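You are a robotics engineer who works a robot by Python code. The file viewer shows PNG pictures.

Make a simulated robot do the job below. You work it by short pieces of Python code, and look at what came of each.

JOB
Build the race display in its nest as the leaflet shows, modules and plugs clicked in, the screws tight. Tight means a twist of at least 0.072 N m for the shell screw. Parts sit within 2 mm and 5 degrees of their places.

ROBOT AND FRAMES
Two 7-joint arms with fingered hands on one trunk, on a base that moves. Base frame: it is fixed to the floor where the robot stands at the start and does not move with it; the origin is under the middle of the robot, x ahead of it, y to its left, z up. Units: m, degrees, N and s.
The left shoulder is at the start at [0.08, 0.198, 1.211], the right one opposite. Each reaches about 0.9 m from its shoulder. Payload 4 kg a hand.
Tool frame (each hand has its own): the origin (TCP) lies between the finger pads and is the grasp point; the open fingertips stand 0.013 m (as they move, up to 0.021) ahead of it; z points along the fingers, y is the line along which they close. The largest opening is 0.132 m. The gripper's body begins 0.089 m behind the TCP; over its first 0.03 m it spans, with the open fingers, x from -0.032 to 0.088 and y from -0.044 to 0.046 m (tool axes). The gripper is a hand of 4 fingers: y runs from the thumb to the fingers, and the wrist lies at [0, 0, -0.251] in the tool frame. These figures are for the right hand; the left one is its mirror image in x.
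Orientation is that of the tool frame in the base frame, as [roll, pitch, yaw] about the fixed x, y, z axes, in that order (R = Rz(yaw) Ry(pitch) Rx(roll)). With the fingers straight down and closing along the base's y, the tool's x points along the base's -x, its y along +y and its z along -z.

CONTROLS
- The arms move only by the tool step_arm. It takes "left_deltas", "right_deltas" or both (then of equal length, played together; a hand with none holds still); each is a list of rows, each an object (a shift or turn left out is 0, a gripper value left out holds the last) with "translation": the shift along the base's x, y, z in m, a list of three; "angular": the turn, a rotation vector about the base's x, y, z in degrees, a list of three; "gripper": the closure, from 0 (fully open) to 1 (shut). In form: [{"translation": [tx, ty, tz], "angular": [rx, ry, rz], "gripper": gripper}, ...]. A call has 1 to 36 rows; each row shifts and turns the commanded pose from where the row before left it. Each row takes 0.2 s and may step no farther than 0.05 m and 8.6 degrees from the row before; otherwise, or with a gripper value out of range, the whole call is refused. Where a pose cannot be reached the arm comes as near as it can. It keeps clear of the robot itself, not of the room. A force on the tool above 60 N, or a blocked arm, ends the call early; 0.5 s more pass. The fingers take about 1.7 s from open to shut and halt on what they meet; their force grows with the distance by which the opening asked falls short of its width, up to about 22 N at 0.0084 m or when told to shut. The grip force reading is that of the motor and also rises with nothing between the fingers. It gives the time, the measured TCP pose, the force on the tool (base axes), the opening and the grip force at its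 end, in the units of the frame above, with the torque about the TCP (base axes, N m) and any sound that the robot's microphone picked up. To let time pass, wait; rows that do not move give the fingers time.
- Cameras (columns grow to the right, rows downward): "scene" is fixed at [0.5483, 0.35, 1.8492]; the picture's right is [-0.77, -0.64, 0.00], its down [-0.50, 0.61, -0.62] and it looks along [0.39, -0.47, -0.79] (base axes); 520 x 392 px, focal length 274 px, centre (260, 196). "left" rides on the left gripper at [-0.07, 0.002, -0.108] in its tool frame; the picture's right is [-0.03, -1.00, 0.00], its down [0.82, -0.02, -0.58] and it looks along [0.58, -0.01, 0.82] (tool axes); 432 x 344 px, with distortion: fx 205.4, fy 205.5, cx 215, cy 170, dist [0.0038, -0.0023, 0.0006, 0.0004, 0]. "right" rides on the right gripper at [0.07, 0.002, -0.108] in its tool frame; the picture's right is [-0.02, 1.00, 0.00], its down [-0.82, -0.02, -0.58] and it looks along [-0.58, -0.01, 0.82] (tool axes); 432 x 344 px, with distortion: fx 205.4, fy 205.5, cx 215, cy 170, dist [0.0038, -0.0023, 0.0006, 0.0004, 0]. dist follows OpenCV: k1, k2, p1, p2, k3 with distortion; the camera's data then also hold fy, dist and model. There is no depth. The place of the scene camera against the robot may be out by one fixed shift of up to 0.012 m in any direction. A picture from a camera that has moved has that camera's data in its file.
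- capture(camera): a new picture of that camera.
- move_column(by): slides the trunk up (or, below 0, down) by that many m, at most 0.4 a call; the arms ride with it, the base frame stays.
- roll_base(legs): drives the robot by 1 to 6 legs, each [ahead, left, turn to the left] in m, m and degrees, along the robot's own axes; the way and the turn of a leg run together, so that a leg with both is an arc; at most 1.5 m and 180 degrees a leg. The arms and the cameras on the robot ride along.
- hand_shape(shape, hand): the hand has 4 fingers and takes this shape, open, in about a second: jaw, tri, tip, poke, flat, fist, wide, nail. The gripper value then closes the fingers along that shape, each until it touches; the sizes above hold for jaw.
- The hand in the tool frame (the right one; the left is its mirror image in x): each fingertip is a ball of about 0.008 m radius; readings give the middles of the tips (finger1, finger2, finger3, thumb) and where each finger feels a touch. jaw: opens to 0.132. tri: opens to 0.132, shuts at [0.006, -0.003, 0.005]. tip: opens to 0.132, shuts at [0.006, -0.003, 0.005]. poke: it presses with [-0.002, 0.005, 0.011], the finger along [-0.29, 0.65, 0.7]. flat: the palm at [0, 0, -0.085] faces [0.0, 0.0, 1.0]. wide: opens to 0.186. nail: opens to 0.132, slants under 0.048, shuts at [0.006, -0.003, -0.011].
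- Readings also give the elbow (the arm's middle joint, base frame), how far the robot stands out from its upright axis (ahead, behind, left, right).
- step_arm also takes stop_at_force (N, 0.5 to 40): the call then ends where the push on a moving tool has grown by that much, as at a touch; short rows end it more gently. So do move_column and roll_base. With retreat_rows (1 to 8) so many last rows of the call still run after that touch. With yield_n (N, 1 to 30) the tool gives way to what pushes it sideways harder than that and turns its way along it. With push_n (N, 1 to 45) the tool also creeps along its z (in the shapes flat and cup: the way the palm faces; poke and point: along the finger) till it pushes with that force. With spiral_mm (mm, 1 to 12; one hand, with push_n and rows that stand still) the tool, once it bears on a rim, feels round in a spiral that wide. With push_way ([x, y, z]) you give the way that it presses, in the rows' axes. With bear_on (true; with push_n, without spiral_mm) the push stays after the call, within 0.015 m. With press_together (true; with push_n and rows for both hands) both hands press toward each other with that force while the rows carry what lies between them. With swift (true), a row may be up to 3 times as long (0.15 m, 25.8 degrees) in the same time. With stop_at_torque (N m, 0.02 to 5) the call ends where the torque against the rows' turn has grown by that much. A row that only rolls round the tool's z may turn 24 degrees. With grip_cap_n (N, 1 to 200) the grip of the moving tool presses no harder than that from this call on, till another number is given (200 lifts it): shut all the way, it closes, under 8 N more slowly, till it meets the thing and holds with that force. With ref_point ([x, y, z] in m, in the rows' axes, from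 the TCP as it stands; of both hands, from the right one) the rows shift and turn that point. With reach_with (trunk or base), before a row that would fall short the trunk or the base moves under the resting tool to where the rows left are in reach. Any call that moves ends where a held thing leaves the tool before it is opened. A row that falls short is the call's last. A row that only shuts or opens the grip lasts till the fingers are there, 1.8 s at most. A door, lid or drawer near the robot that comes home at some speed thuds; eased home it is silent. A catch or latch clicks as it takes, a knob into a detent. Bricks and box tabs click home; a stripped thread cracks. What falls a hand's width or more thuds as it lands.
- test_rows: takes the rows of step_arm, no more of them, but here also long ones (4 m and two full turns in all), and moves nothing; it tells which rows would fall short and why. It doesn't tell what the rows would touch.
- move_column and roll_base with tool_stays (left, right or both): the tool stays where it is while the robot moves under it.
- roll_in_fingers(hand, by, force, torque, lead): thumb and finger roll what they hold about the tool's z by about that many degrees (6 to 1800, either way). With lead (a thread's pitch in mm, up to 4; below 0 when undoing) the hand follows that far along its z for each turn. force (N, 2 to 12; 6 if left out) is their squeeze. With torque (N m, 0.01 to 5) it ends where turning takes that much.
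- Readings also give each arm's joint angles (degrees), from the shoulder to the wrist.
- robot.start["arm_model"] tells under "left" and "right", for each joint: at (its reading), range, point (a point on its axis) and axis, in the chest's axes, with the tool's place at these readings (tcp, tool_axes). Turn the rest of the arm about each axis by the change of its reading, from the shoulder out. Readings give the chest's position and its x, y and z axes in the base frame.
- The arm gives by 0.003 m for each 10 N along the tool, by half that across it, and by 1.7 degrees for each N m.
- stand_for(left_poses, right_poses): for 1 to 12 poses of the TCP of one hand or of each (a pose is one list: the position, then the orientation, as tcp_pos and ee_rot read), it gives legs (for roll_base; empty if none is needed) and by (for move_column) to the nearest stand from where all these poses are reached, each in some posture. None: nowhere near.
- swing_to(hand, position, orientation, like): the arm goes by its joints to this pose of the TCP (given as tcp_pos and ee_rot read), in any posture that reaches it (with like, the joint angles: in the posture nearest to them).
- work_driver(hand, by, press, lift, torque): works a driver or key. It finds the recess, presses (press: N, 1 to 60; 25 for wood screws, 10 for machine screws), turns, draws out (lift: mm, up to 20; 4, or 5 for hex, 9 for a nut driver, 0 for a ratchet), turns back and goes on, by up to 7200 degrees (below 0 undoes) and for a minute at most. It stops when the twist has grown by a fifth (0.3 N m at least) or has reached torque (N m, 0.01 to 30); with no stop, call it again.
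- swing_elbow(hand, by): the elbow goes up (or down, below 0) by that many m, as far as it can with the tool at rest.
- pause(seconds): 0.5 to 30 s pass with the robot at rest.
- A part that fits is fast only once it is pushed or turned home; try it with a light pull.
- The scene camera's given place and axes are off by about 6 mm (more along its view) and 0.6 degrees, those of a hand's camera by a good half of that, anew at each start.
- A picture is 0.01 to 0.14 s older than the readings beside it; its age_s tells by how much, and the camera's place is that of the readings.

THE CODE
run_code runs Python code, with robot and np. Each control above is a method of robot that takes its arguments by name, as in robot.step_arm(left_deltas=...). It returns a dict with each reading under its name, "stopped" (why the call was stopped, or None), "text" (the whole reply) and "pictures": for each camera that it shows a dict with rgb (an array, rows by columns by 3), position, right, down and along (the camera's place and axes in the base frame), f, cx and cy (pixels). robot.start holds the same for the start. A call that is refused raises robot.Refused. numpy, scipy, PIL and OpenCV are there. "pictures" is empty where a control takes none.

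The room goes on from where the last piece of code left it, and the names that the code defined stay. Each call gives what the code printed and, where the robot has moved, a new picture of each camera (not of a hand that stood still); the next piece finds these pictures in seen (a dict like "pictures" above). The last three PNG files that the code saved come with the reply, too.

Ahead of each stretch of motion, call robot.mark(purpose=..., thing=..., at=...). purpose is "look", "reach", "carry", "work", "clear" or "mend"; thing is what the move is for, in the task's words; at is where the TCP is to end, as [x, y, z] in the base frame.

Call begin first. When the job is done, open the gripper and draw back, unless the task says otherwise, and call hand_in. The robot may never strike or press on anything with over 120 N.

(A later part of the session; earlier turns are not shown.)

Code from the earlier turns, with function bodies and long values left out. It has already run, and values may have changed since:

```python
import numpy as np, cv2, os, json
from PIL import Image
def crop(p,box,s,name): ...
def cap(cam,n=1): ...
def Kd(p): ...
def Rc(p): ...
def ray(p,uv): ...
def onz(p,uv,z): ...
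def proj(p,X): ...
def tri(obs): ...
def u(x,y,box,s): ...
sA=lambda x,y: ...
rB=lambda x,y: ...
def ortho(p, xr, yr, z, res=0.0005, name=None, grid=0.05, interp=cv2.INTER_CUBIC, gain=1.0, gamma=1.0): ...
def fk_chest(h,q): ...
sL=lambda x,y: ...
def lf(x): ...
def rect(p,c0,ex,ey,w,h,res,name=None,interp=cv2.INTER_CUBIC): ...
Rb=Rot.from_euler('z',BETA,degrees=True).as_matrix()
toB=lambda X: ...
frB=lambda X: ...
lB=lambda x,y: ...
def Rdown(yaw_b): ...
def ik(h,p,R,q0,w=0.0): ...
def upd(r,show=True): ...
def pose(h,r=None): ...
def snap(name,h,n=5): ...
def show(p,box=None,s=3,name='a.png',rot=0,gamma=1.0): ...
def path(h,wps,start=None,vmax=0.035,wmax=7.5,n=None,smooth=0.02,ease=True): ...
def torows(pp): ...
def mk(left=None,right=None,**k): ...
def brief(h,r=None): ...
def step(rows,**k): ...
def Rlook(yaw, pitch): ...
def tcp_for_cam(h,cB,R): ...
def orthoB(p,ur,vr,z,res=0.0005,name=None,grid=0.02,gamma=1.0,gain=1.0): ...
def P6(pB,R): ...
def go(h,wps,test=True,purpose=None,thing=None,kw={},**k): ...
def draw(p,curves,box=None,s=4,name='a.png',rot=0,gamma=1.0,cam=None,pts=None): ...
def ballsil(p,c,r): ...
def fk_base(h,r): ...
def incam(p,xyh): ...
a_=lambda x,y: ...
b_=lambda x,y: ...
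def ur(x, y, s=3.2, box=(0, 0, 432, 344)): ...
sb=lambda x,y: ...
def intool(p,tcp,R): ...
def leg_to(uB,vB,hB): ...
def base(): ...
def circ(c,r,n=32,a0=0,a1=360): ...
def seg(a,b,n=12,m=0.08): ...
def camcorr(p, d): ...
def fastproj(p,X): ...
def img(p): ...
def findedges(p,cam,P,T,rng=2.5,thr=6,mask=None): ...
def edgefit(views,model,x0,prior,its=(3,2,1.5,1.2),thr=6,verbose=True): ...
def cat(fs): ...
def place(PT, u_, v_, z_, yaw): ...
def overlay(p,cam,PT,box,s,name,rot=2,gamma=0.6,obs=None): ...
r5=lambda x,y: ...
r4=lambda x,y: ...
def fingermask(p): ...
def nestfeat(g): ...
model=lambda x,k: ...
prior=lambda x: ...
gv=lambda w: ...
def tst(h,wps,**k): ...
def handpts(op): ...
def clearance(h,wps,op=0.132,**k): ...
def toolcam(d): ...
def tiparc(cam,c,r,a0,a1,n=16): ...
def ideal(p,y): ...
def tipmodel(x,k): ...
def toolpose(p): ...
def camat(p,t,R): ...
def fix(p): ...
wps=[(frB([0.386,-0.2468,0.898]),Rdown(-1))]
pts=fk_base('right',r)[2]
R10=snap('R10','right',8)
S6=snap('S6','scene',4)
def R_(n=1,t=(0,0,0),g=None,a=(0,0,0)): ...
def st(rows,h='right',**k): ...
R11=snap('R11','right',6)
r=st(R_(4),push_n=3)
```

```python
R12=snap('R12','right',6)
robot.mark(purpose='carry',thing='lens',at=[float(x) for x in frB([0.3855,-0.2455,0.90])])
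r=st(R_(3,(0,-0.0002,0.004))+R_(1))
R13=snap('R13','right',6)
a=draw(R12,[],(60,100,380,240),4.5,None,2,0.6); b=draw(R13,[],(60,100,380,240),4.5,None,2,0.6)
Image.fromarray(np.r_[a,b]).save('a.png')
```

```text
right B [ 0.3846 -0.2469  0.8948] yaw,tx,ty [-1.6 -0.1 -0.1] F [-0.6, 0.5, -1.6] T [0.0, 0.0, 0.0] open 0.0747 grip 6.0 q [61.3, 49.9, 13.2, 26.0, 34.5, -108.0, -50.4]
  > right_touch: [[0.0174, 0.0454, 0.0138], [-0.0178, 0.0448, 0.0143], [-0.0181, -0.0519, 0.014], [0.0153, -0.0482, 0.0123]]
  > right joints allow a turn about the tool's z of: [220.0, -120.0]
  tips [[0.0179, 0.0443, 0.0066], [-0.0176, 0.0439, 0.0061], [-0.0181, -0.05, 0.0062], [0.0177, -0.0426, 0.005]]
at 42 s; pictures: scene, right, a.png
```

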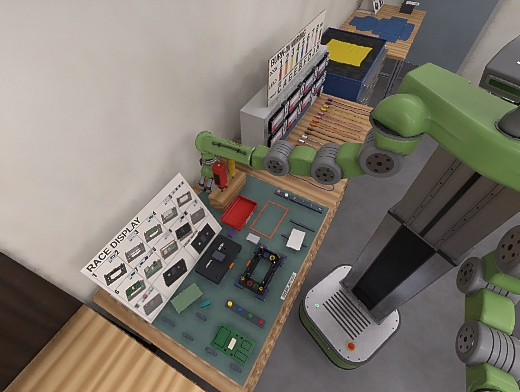

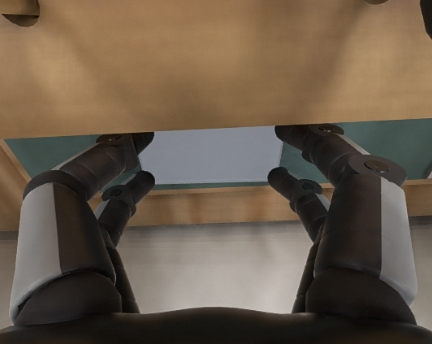

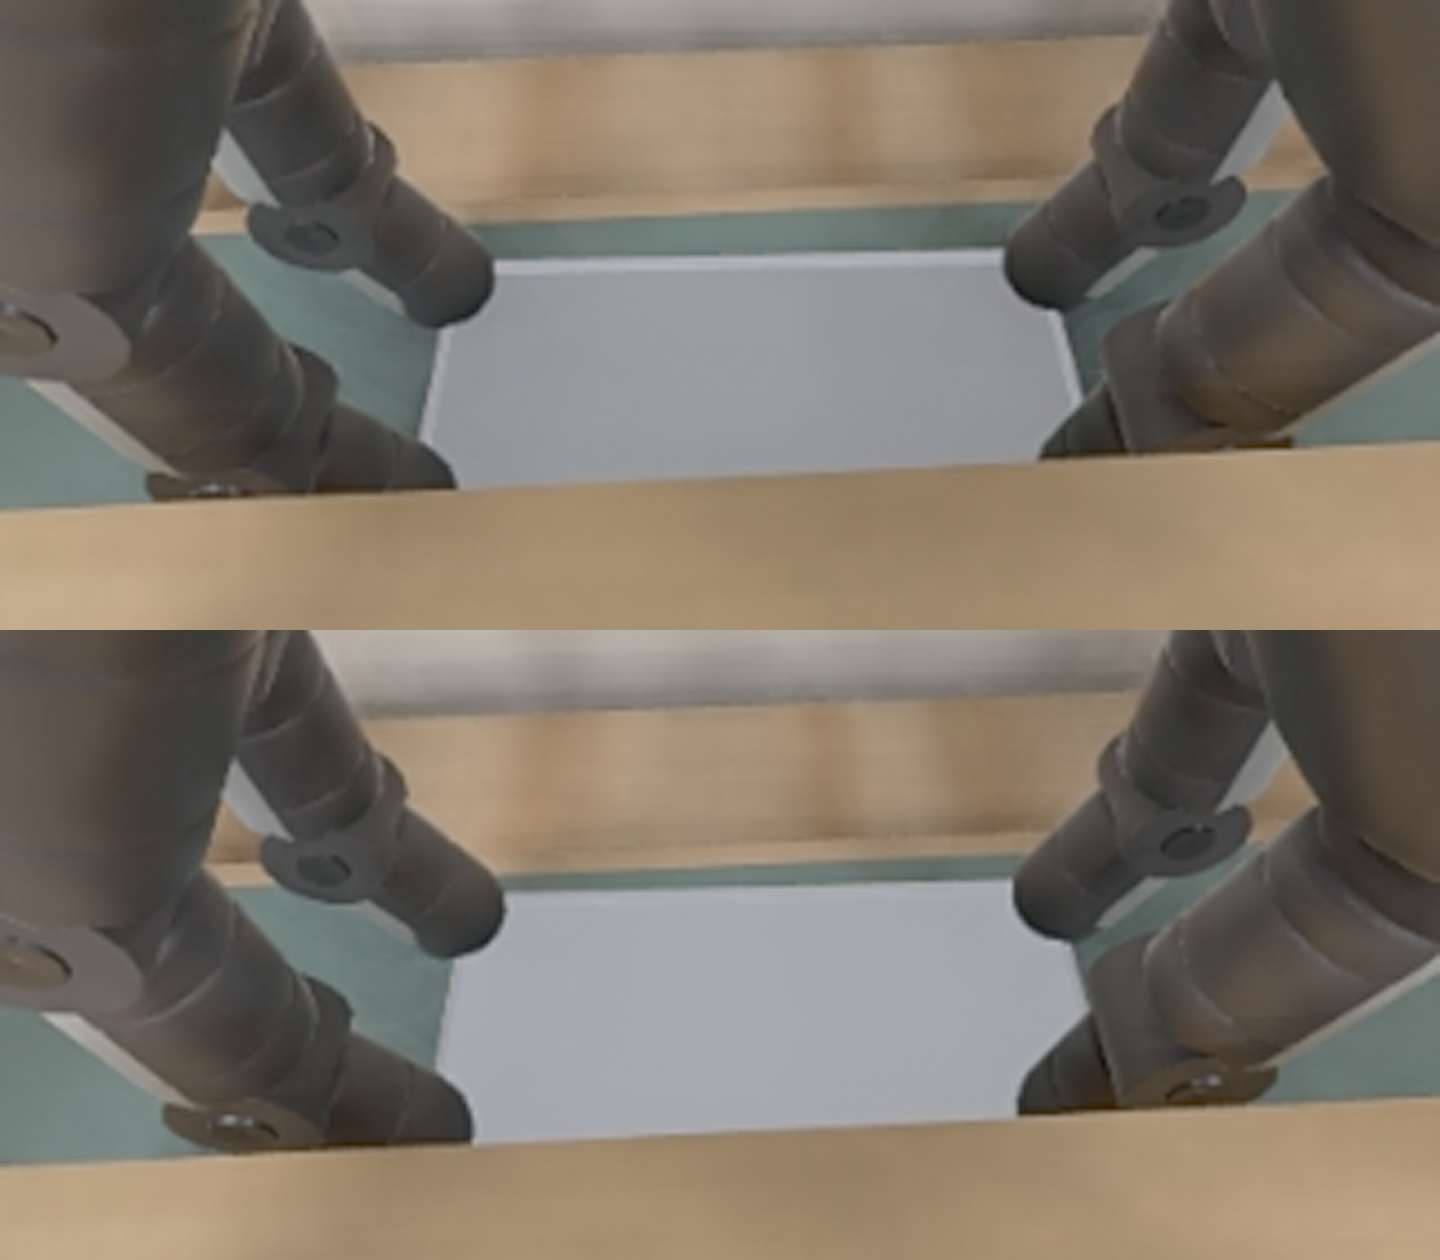

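```python
wps=[(frB([0.385,-0.2475,0.93]),None),(frB([0.384,-0.2475,1.03]),None)]
r=go('right',wps,purpose='carry',thing='lens',vmax=0.014); print(r['right_fingertips'])
R14=snap('R14','right',6)
a=draw(R13,[],(60,80,380,240),4.5,None,2,0.6); b=draw(R14,[],(60,80,380,240),4.5,None,2,0.6)
Image.fromarray(np.r_[a,b]).save('a.png')
```

```text
STOPPED: stopped in row 7 (right hand): the held thing left the tool; the commanded pose is now the measured one
right B [ 0.385  -0.2458  0.9505] yaw,tx,ty [-1.6 -0.   0. ] F [-1.0, 0.2, 0.1] T [-0.02, -0.01, 0.0] open 0.0626 grip 0.0 q [61.4, 46.9, 23.9, 26.0, 40.5, -119.3, -44.4]
  > right joints allow a turn about the tool's z of: [220.0, -130.0]
  > stopped in row 7 (right hand): the held thing left the tool; the commanded pose is now the measured one
[[0.0175, 0.0371, -0.0033], [-0.0181, 0.0373, -0.0027], [-0.018, -0.0376, -0.0016], [0.0181, -0.0372, -0.0027]]
at 46 s; pictures: scene, right, a.png
```

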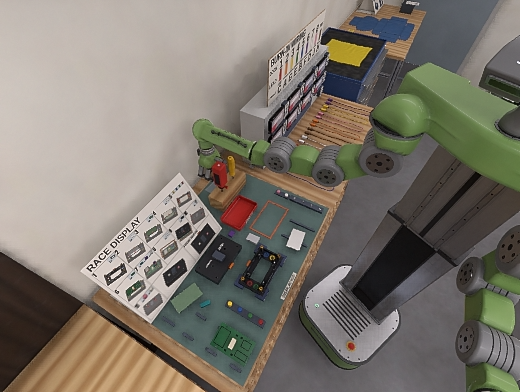

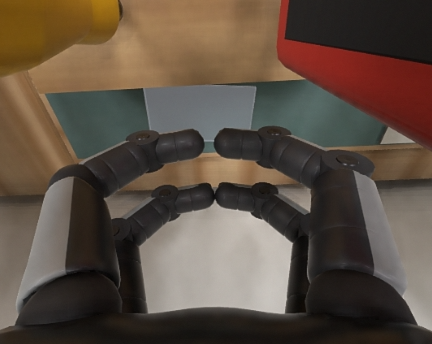

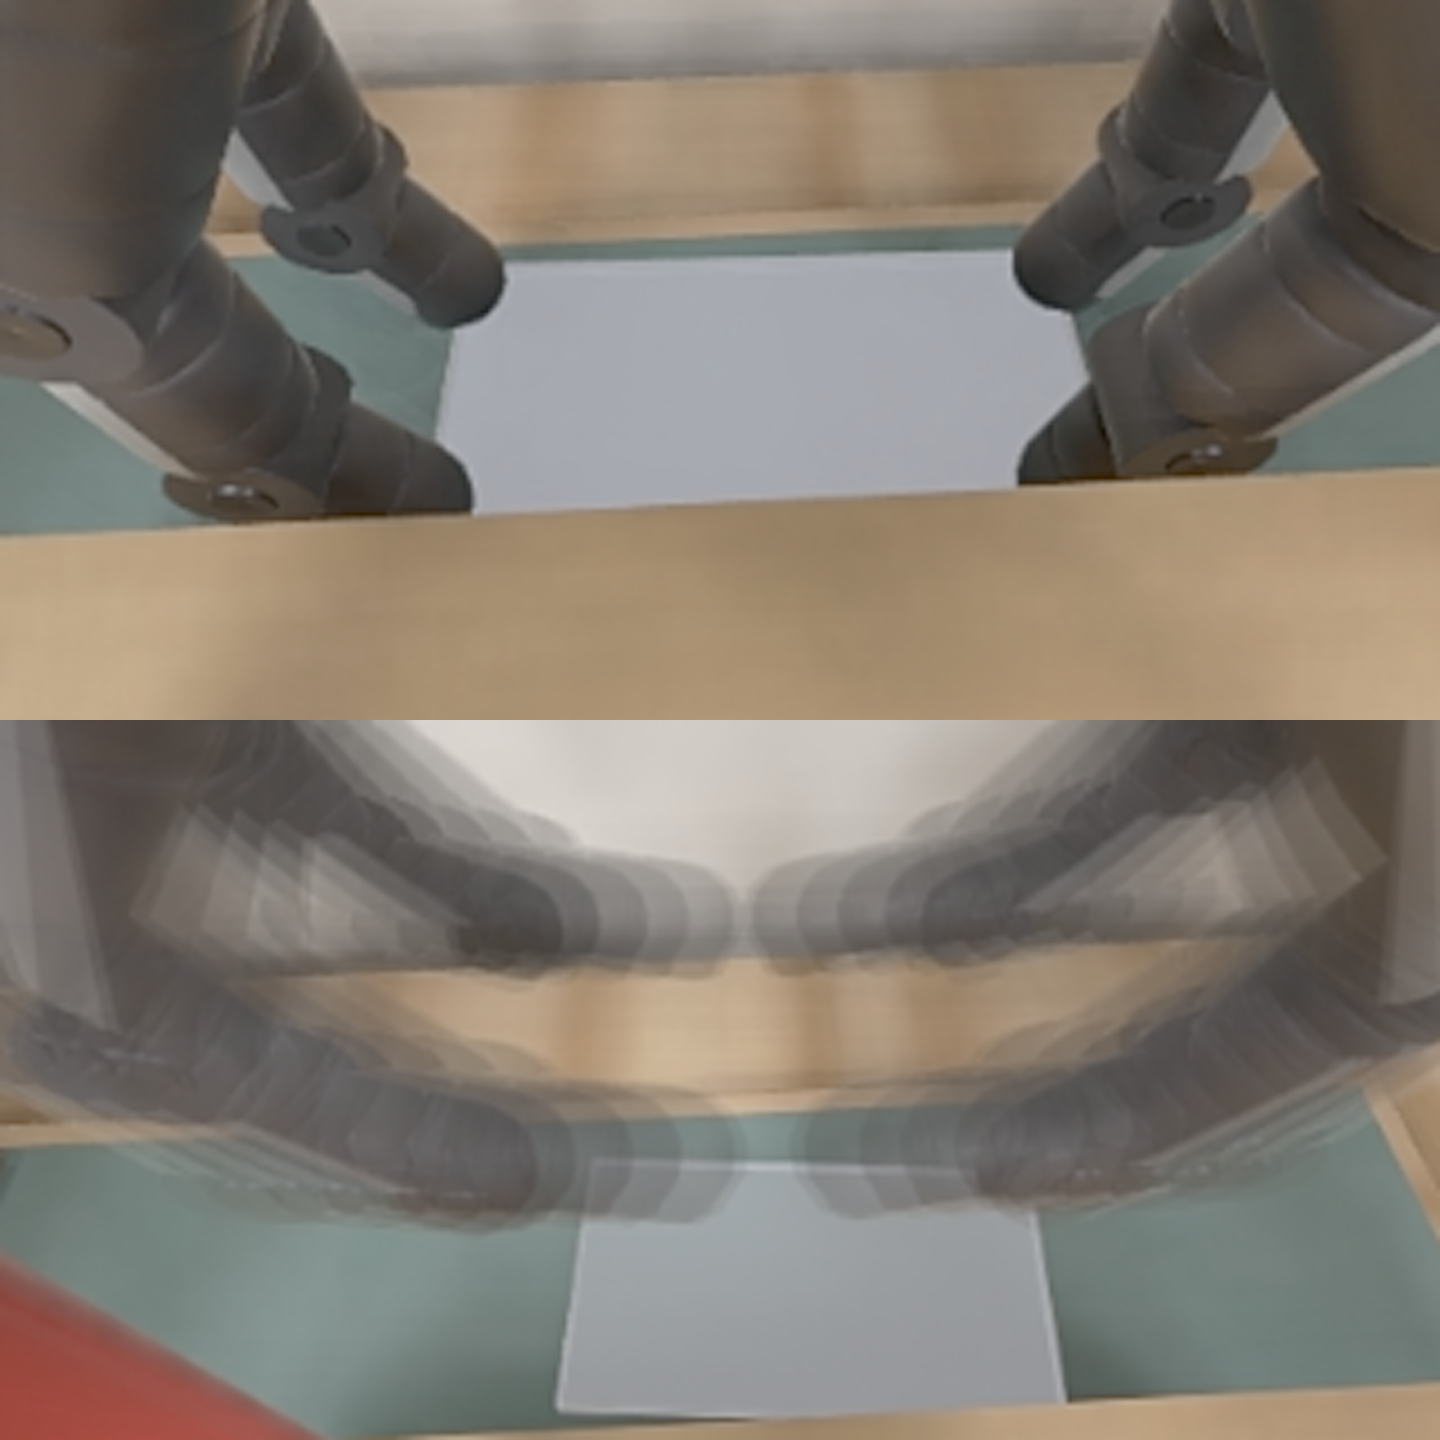

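```python
R15=snap('R15','right',8)
def rectfeat(a,b,z=0,n=14,sides='NFLR',m=0.1):
    F=[]
    if 'N' in sides: F.append(seg([-a,-b,z],[-a,b,z],n,m))
    if 'F' in sides: F.append(seg([a,-b,z],[a,b,z],n,m))
    if 'L' in sides: F.append(seg([-a,b,z],[a,b,z],n,m))
    if 'R' in sides: F.append(seg([-a,-b,z],[a,-b,z],n,m))
    return cat(F)
orthoB(fix(R15),(0.33,0.44),(-0.32,-0.17),0.874,0.00012,'a.png',grid=0.01); print(toB(fix(R15)['position']))
show(R15,(60,80,380,260),4.5,'b.png',2,gamma=0.55)
```

```text
[ 0.316  -0.2419  1.0578]
at 46 s; pictures: a.png, b.png
```

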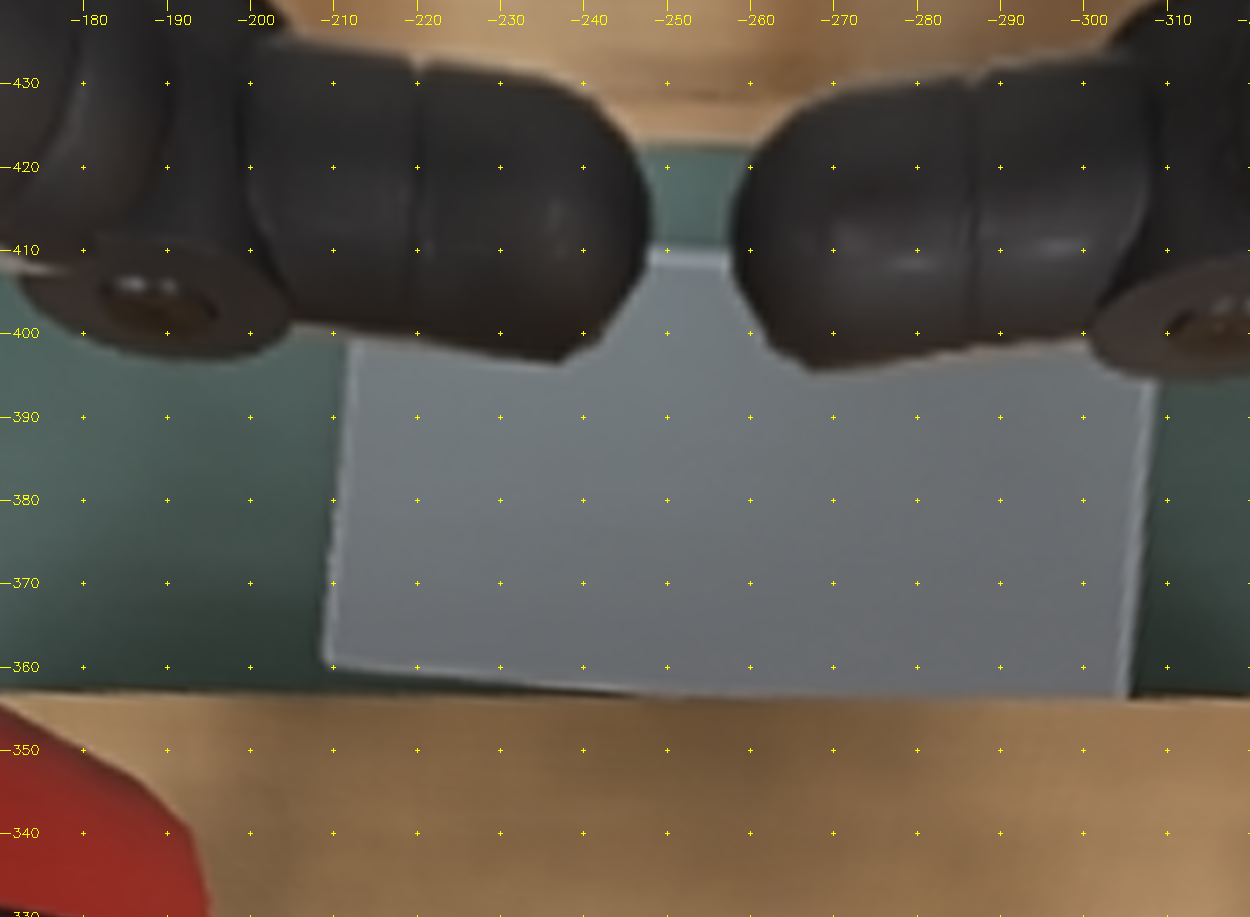

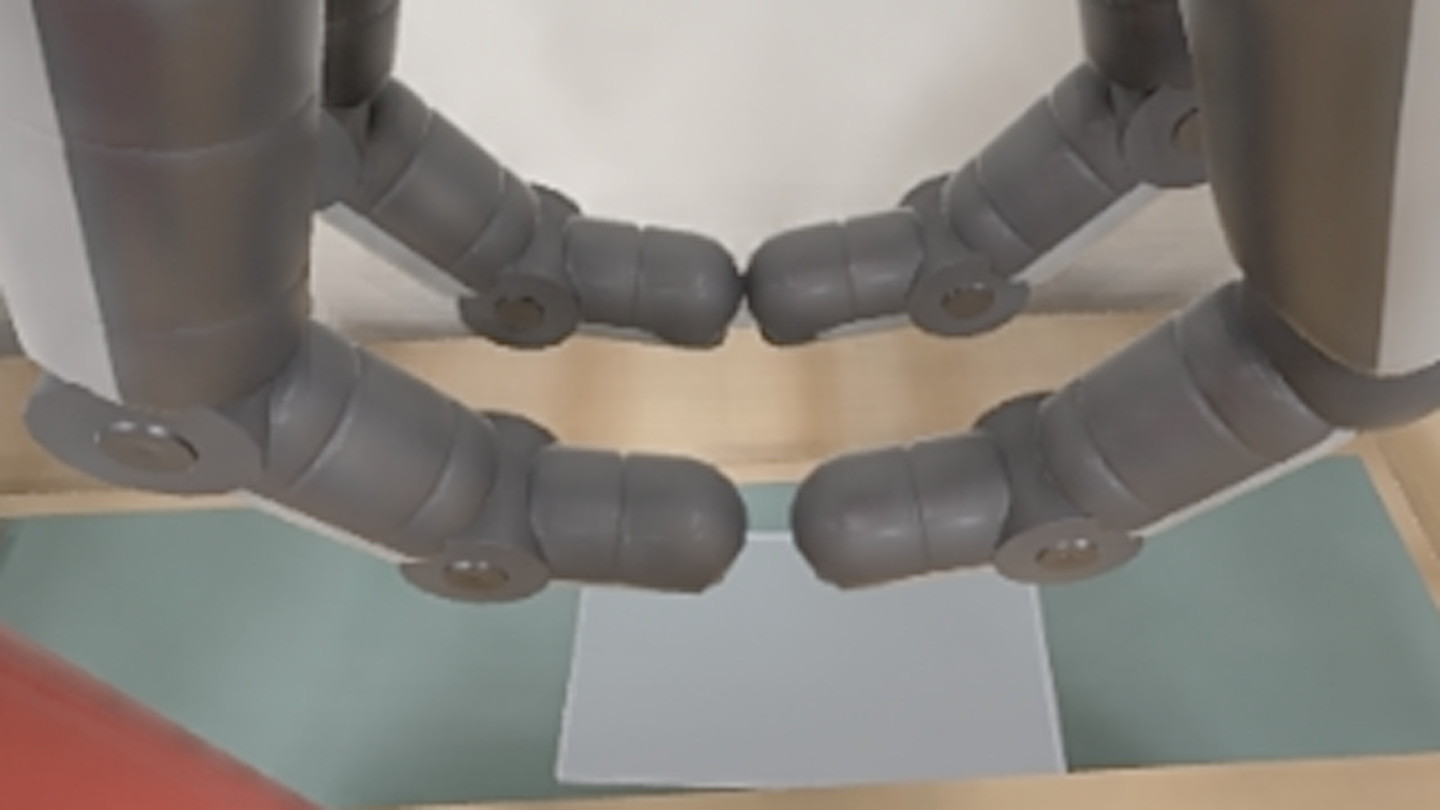

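```python
r=go('right',[(frB([0.3835,-0.2575,0.915]),Rdown(-4.2),gv(0.088)),(frB([0.3835,-0.2585,0.893]),Rdown(-4.2))],purpose='mend',thing='lens',vmax=0.012,kw=dict(grip_cap_n=200))
print(r['right_fingertips'])
R16=snap('R16','right',4)
orthoB(fix(R16),(0.33,0.44),(-0.335,-0.185),0.874,0.00012,'a.png',grid=0.01); print(toB(toolpose(R16)[0]))
```

```text
right B [ 0.3827 -0.2595  0.8921] yaw,tx,ty [-4.2 -0.4 -0.1] F [0.1, -0.6, 0.2] T [-0.01, -0.04, 0.0] open 0.0863 grip 0.1 q [62.5, 48.7, 15.1, 25.4, 34.3, -108.0, -48.8]
  > right joints allow a turn about the tool's z of: [220.0, -120.0]
[[0.0178, 0.0519, 0.0054], [-0.018, 0.0524, 0.0048], [-0.018, -0.0521, 0.0054], [0.0186, -0.0522, 0.0048]]
[ 0.3831 -0.2597  0.8931]
at 48 s; pictures: scene, right, a.png
```

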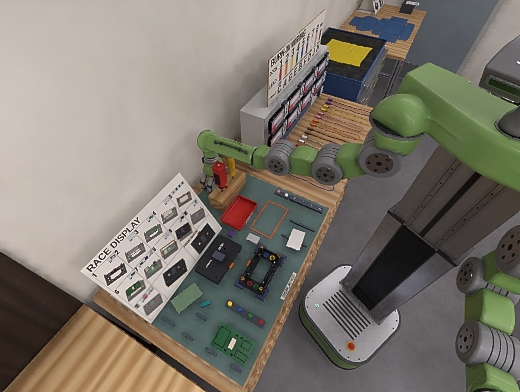

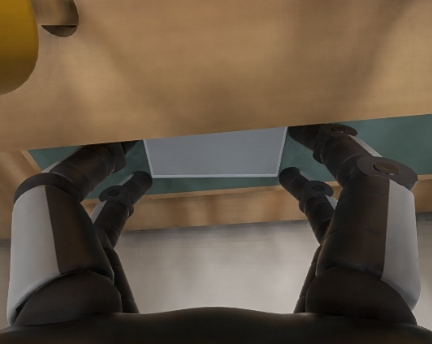

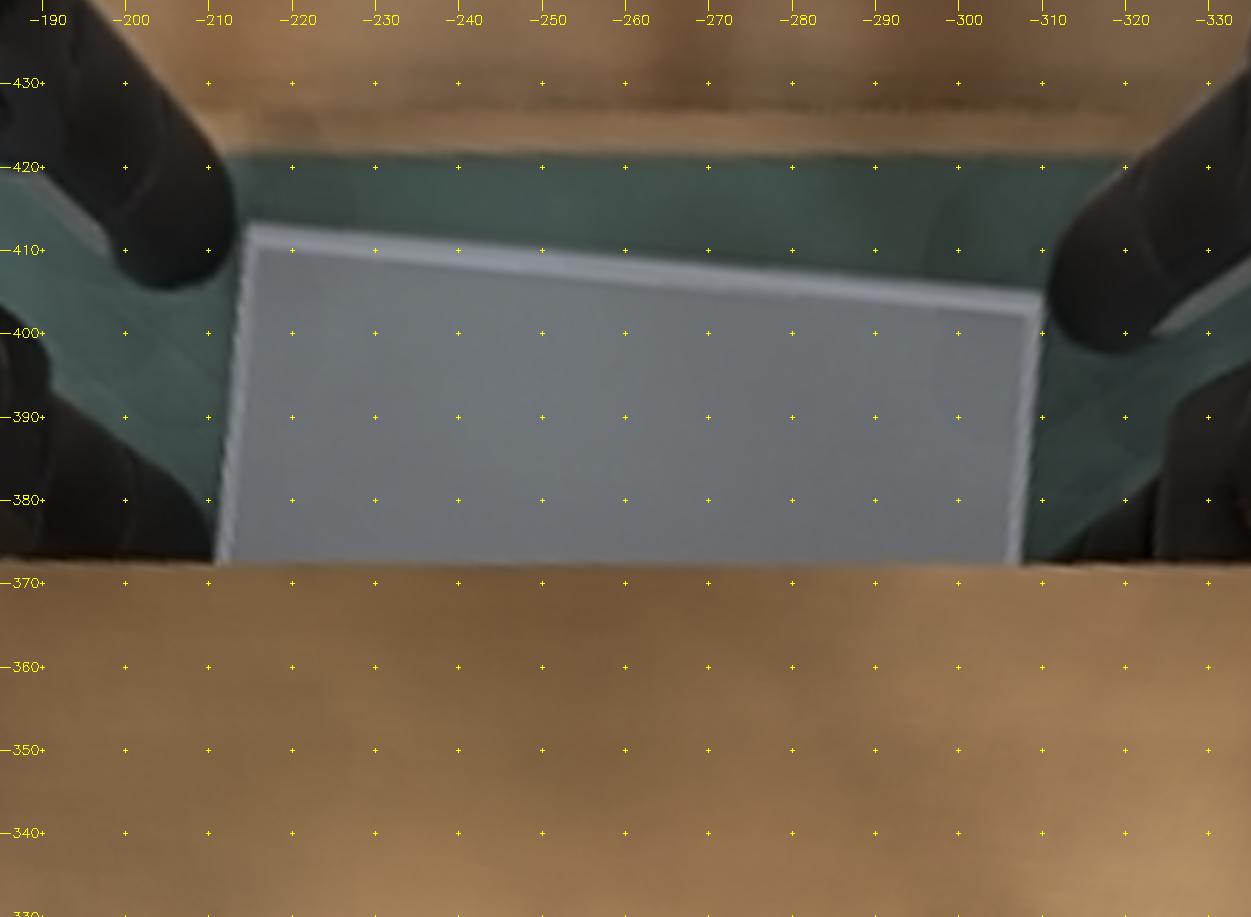

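```python
r=st(R_(2,(-0.0002,-0.0002,-0.003),a=(0.15,0,0))+R_(5),push_n=2)
r=st(R_(1,g=1.0)+R_(6),push_n=1.5,grip_cap_n=2.5)
R17=snap('R17','right',4); show(R17,(60,100,380,240),4.5,'a.png',2,gamma=0.6)
```

```text
right B [ 0.3831 -0.2594  0.8848] yaw,tx,ty [-4.3  0.3 -0.4] F [-0.3, 0.3, 3.4] T [-0.07, -0.01, -0.01] open 0.0864 grip 0.0 q [62.7, 49.4, 13.2, 25.1, 33.7, -105.7, -50.1]
  > left_mean force: [-0.23, 0.28, -0.16]
  > right_mean force: [-0.26, -0.09, 0.76]
  > right_touch: [-, -, [-0.0182, -0.0485, 0.0104], [0.0182, -0.0484, 0.0104]]
  > right joints allow a turn about the tool's z of: [220.0, -120.0]
  tips [[0.0178, 0.0519, 0.0054], [-0.018, 0.0524, 0.0048], [-0.018, -0.0521, 0.0054], [0.0186, -0.0522, 0.0048]]
right B [ 0.3826 -0.2596  0.8874] yaw,tx,ty [-4.3  0.2 -0.4] F [-1.7, 0.0, 3.9] T [-0.03, -0.03, -0.06] open 0.0787 grip 2.5 q [62.7, 49.0, 13.8, 25.3, 34.0, -106.1, -49.9]
  > left_mean force: [0.11, 0.17, -0.04]
  > right_mean force: [-0.36, -0.28, 2.55]
  > right_touch: [[0.0226, 0.0477, 0.0141], [-0.0158, 0.0484, 0.0133], [-0.0199, -0.0487, 0.0138], -]
  > right joints allow a turn about the tool's z of: [220.0, -120.0]
  tips [[0.0178, 0.0464, 0.0052], [-0.0185, 0.0464, 0.0051], [-0.0178, -0.0483, 0.0052], [0.0183, -0.0478, 0.0058]]
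at 51 s; pictures: scene, right, a.png
```

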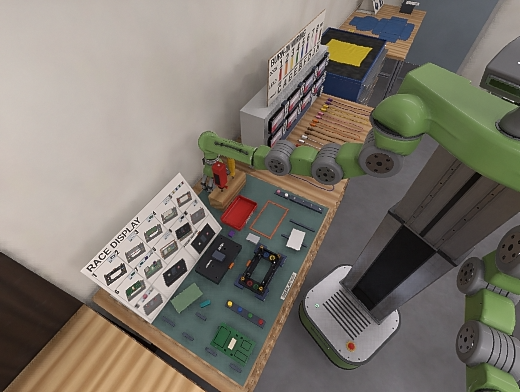

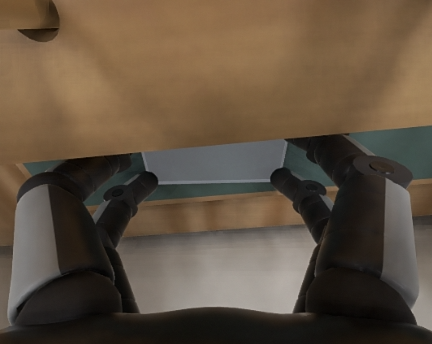

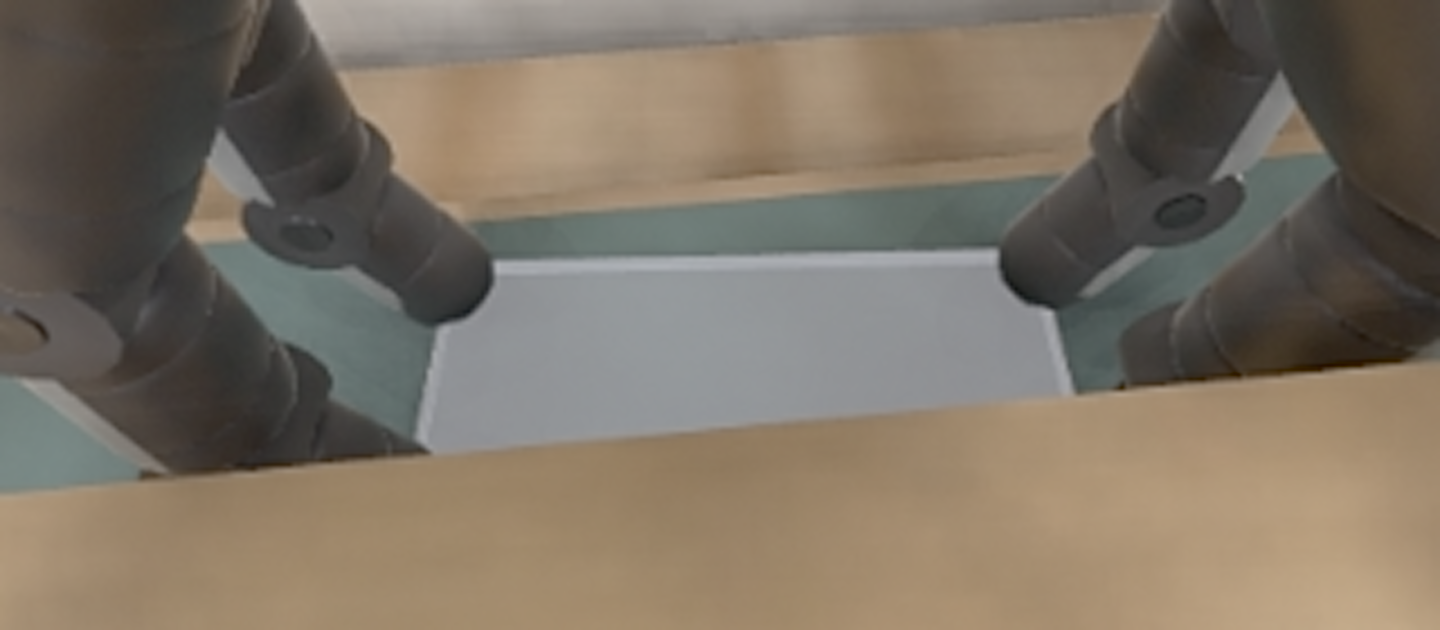

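```python
robot.mark(purpose='carry',thing='lens',at=[float(x) for x in frB([0.383,-0.2595,0.896])])
r=st(R_(3,(0,0,0.003))+R_(2))
A=[snap('R18','right',2)]
for i in range(2):
    r=upd(robot.pause(seconds=2.0)); print(r['time'],r['right_opening'],r['right_grip_force'],r['right_fingertips'],r.get('right_touch'))
    A.append(snap('R18_%d'%i,'right',2))
Image.fromarray(np.concatenate([draw(p,[],(60,120,380,220),4.5,None,2,0.6) for p in A])).save('a.png')
```

```text
STOPPED: stopped in row 3 (right hand): the held thing left the tool; the commanded pose is now the measured one
right B [ 0.3818 -0.2593  0.8872] yaw,tx,ty [-4.2  0.3 -0.3] F [-0.4, -0.4, -0.2] T [0.02, -0.02, 0.04] open 0.071 grip 2.6 q [62.7, 48.0, 15.0, 25.7, 34.5, -107.1, -49.5]
  > right joints allow a turn about the tool's z of: [220.0, -120.0]
  > stopped in row 3 (right hand): the held thing left the tool; the commanded pose is now the measured one
  tips [[0.0176, 0.0432, 0.005], [-0.019, 0.0368, 0.0027], [-0.0177, -0.0391, 0.0033], [0.0181, -0.0438, 0.0055]]
55.3 0.0 2.2 [[0.0182, 0.0058, -0.0097], [-0.0187, 0.0064, -0.01], [-0.0182, -0.0071, -0.0105], [0.0182, -0.0071, -0.0099]] None
57.3 0.0 1.9 [[0.0187, 0.0043, -0.0117], [-0.0187, 0.0064, -0.01], [-0.0179, -0.0066, -0.0104], [0.0184, -0.0083, -0.011]] None
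at 57 s; pictures: scene, right, a.png
```

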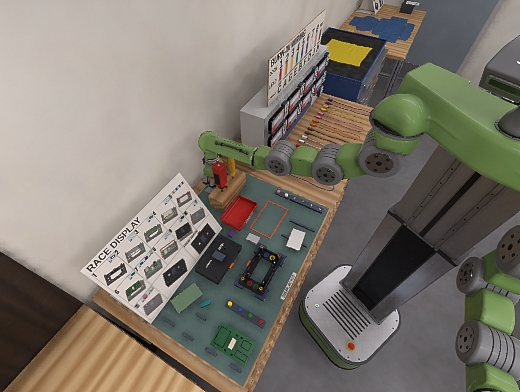

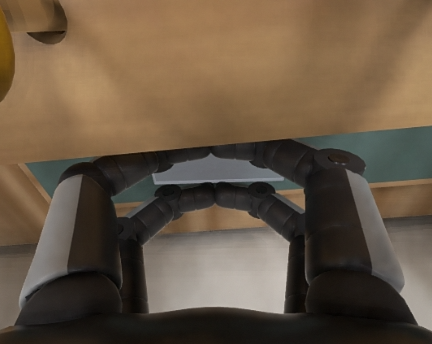

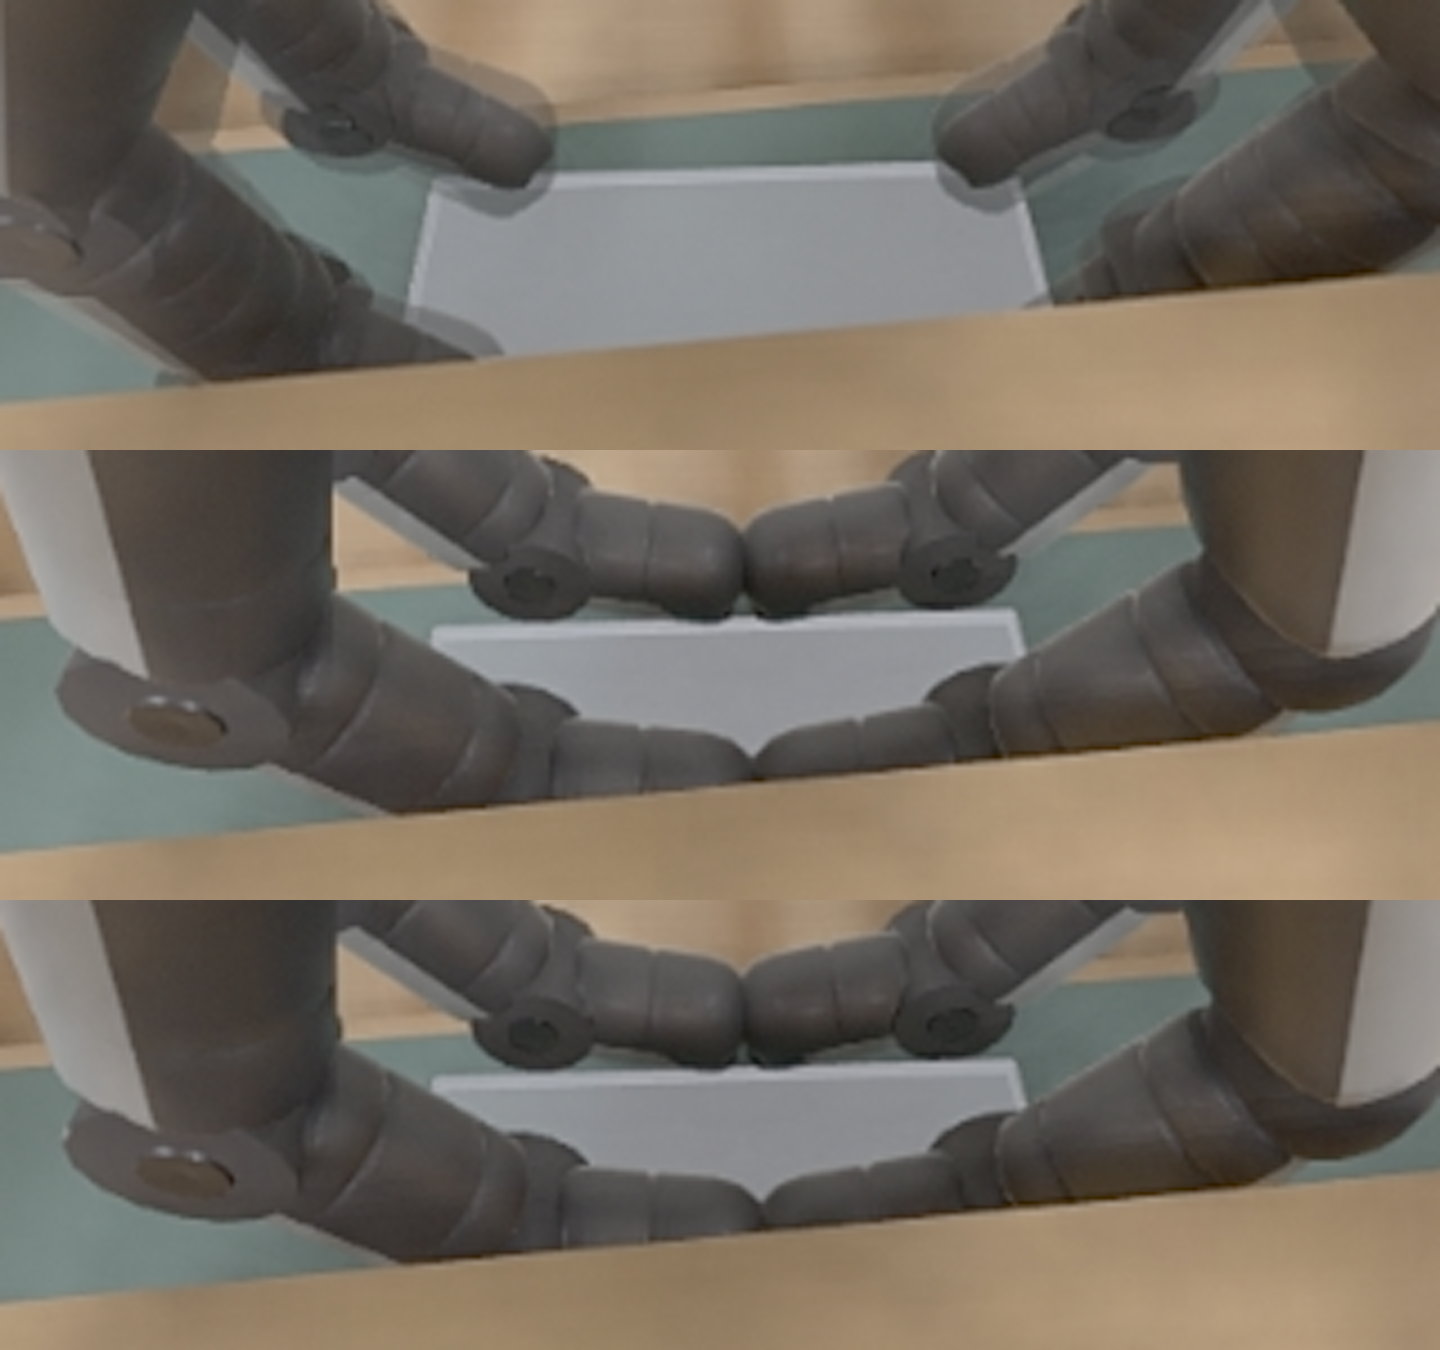

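```python
import datetime
robot.mark(purpose='mend',thing='lens',at=[float(x) for x in frB([0.382,-0.260,0.883])])
r=st(R_(1,(0,0,0.007)),grip_cap_n=200)
r=upd(robot.hand_shape(shape='jaw',hand='right'))
r=st(R_(1,(0,0,-0.003),g=gv(0.104))+R_(1))
R19=snap('R19','right',4); show(R19,(40,100,400,240),4,'a.png',2,gamma=0.6)
orthoB(fix(R19),(0.33,0.44),(-0.335,-0.185),0.874,0.00012,'b.png',grid=0.01); print(toB(toolpose(R19)[0]))
```

```text
right B [ 0.3843 -0.2588  0.8948] yaw,tx,ty [-4.2  0.4 -0.3] F [-0.2, -0.1, 0.1] T [0.05, -0.01, -0.03] open 0.0 grip 21.7 q [62.8, 47.7, 16.2, 25.7, 35.1, -108.3, -48.9]
  > right joints allow a turn about the tool's z of: [220.0, -120.0]
  tips [[0.0178, 0.0028, -0.0122], [-0.0175, 0.0053, -0.0105], [-0.0177, -0.0048, -0.0107], [0.0178, -0.0066, -0.012]]
right B [ 0.3821 -0.2597  0.8923] yaw,tx,ty [-4.2  0.4 -0.3] F [-0.2, 0.5, 0.1] T [-0.01, 0.0, -0.04] open 0.1083 grip 0.9 q [62.8, 48.1, 15.5, 25.5, 34.8, -107.6, -49.3]
  > right joints allow a turn about the tool's z of: [220.0, -120.0]
  tips [[0.0178, 0.061, 0.0045], [-0.0181, 0.0606, 0.0045], [-0.018, -0.061, 0.0042], [0.0177, -0.0638, 0.0048]]
[ 0.3822 -0.2598  0.8916]
at 60 s; pictures: scene, right, a.png, b.png
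```

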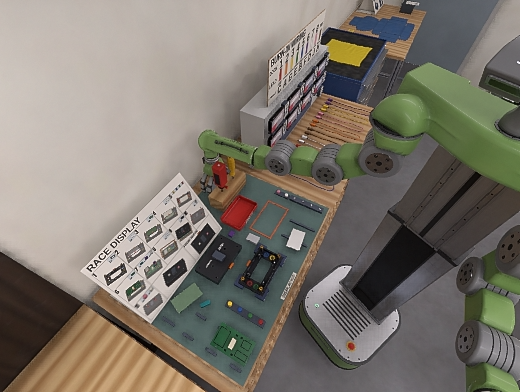

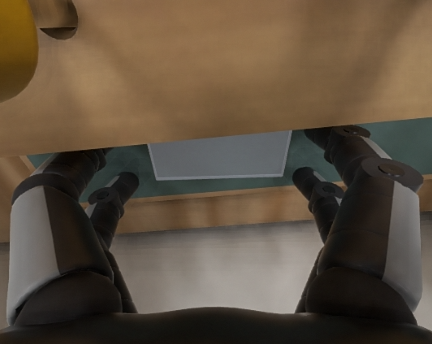

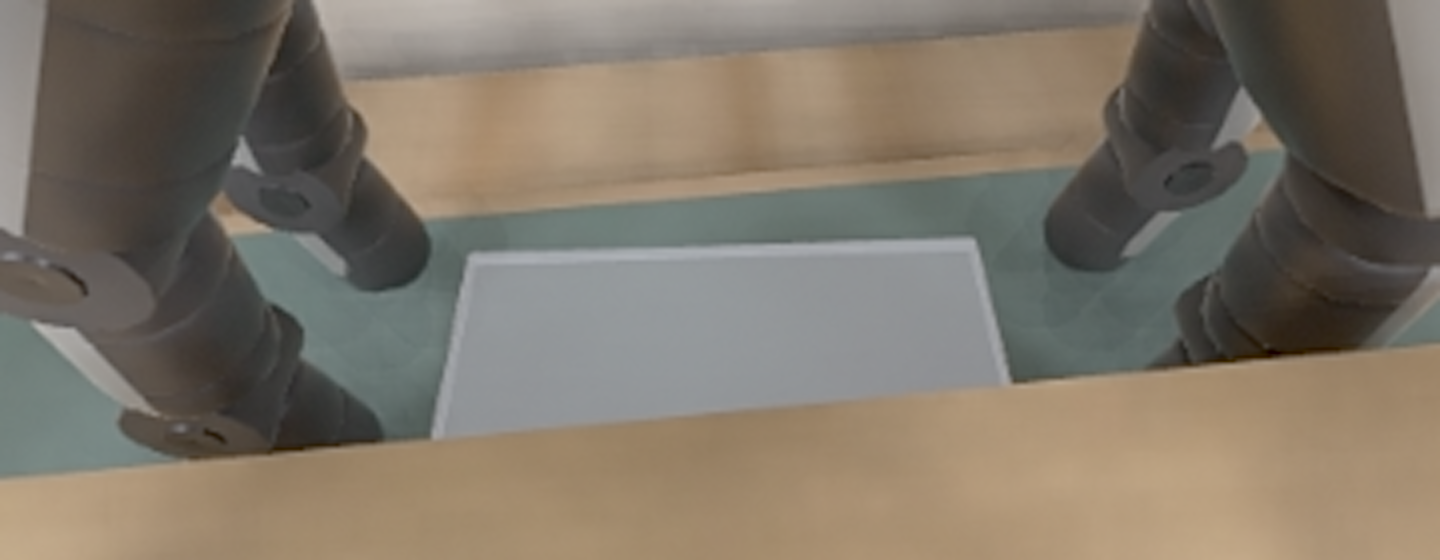

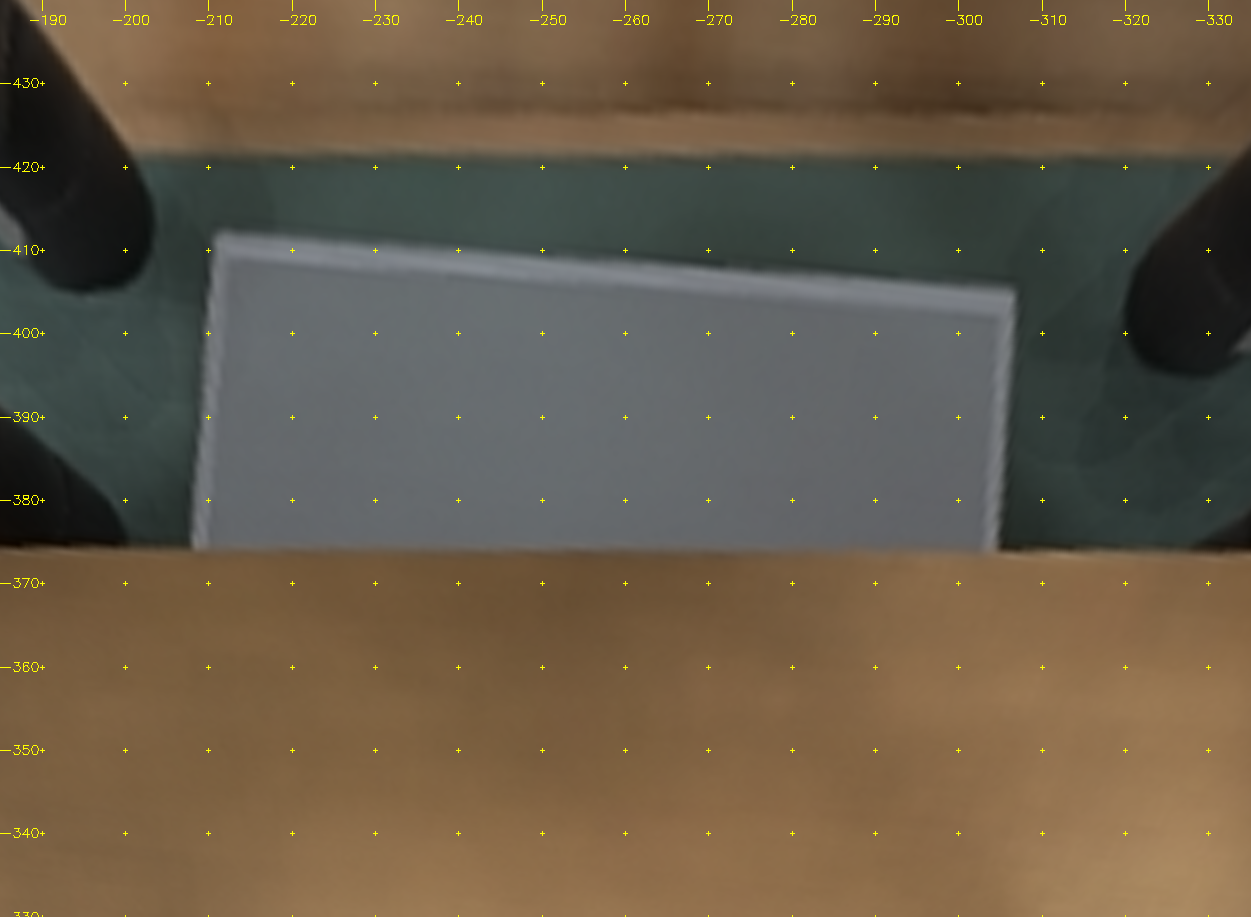

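```python
r=st(R_(2,(0.0002,0.0012,-0.002),g=gv(0.097),a=(-0.15,0.15,0.15))+R_(3))
r=st(R_(1,(0,0,-0.003))+R_(7),push_n=12)
```

```text
right B [ 0.3826 -0.2566  0.8874] yaw,tx,ty [-3.9  0.1  0.1] F [-0.8, 0.0, 0.3] T [-0.01, 0.01, -0.03] open 0.0957 grip 0.0 q [62.5, 49.4, 13.9, 24.6, 34.1, -106.6, -49.7]
  > left_mean force: [-0.13, -0.07, -0.34]
  > right_mean force: [0.21, -0.01, -0.16]
  > right joints allow a turn about the tool's z of: [220.0, -120.0]
  tips [[0.0177, 0.0558, 0.0044], [-0.0184, 0.0561, 0.0055], [-0.018, -0.056, 0.0054], [0.0189, -0.0557, 0.0057]]
right B [ 0.3835 -0.2564  0.8822] yaw,tx,ty [-4.  -0.  -0.3] F [-3.2, 0.3, 12.4] T [-0.04, 0.07, -0.05] open 0.0963 grip 0.0 q [62.4, 51.6, 11.0, 23.6, 32.6, -103.8, -51.0]
  > left_mean force: [0.0, -0.02, 0.02]
  > right_mean force: [-2.63, -0.85, 11.48]
  > right_touch: [[0.0205, 0.0594, 0.014], -, [-0.0171, -0.0603, 0.0143], -]
  > right joints allow a turn about the tool's z of: [220.0, -120.0]
  tips [[0.0177, 0.0558, 0.0044], [-0.0179, 0.0584, 0.0054], [-0.018, -0.0572, 0.005], [0.0189, -0.0572, 0.0064]]
at 63 s; pictures: scene, right
```

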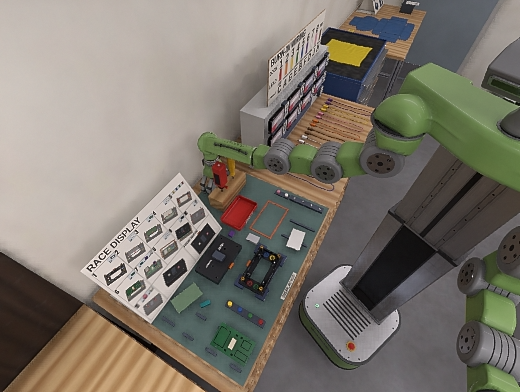

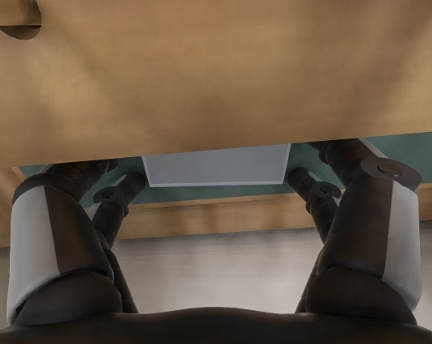

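```python
r=st(R_(1,g=gv(0.0895))+R_(3))
R20=snap('R20','right',2); show(R20,(40,100,400,240),4,'a.png',2,gamma=0.6)
```

```text
right B [ 0.3858 -0.2567  0.8847] yaw,tx,ty [-4.   0.2 -0.6] F [-1.7, 1.5, 13.2] T [0.0, -0.01, -0.02] open 0.0773 grip 1.0 q [62.4, 51.7, 11.1, 23.6, 32.7, -103.8, -51.0]
  > left_mean force: [-0.08, -0.15, -0.11]
  > right_mean force: [-1.4, 0.72, 13.46]
  > right_touch: [[0.0187, 0.0474, 0.0119], [-0.0183, 0.0477, 0.0126], [-0.0189, -0.0464, 0.012], [0.0188, -0.0463, 0.011]]
  > right joints allow a turn about the tool's z of: [220.0, -120.0]
  tips [[0.0181, 0.0469, 0.0052], [-0.0178, 0.0467, 0.0045], [-0.0185, -0.0468, 0.0046], [0.0175, -0.0459, 0.0047]]
at 65 s; pictures: scene, right, a.png
```

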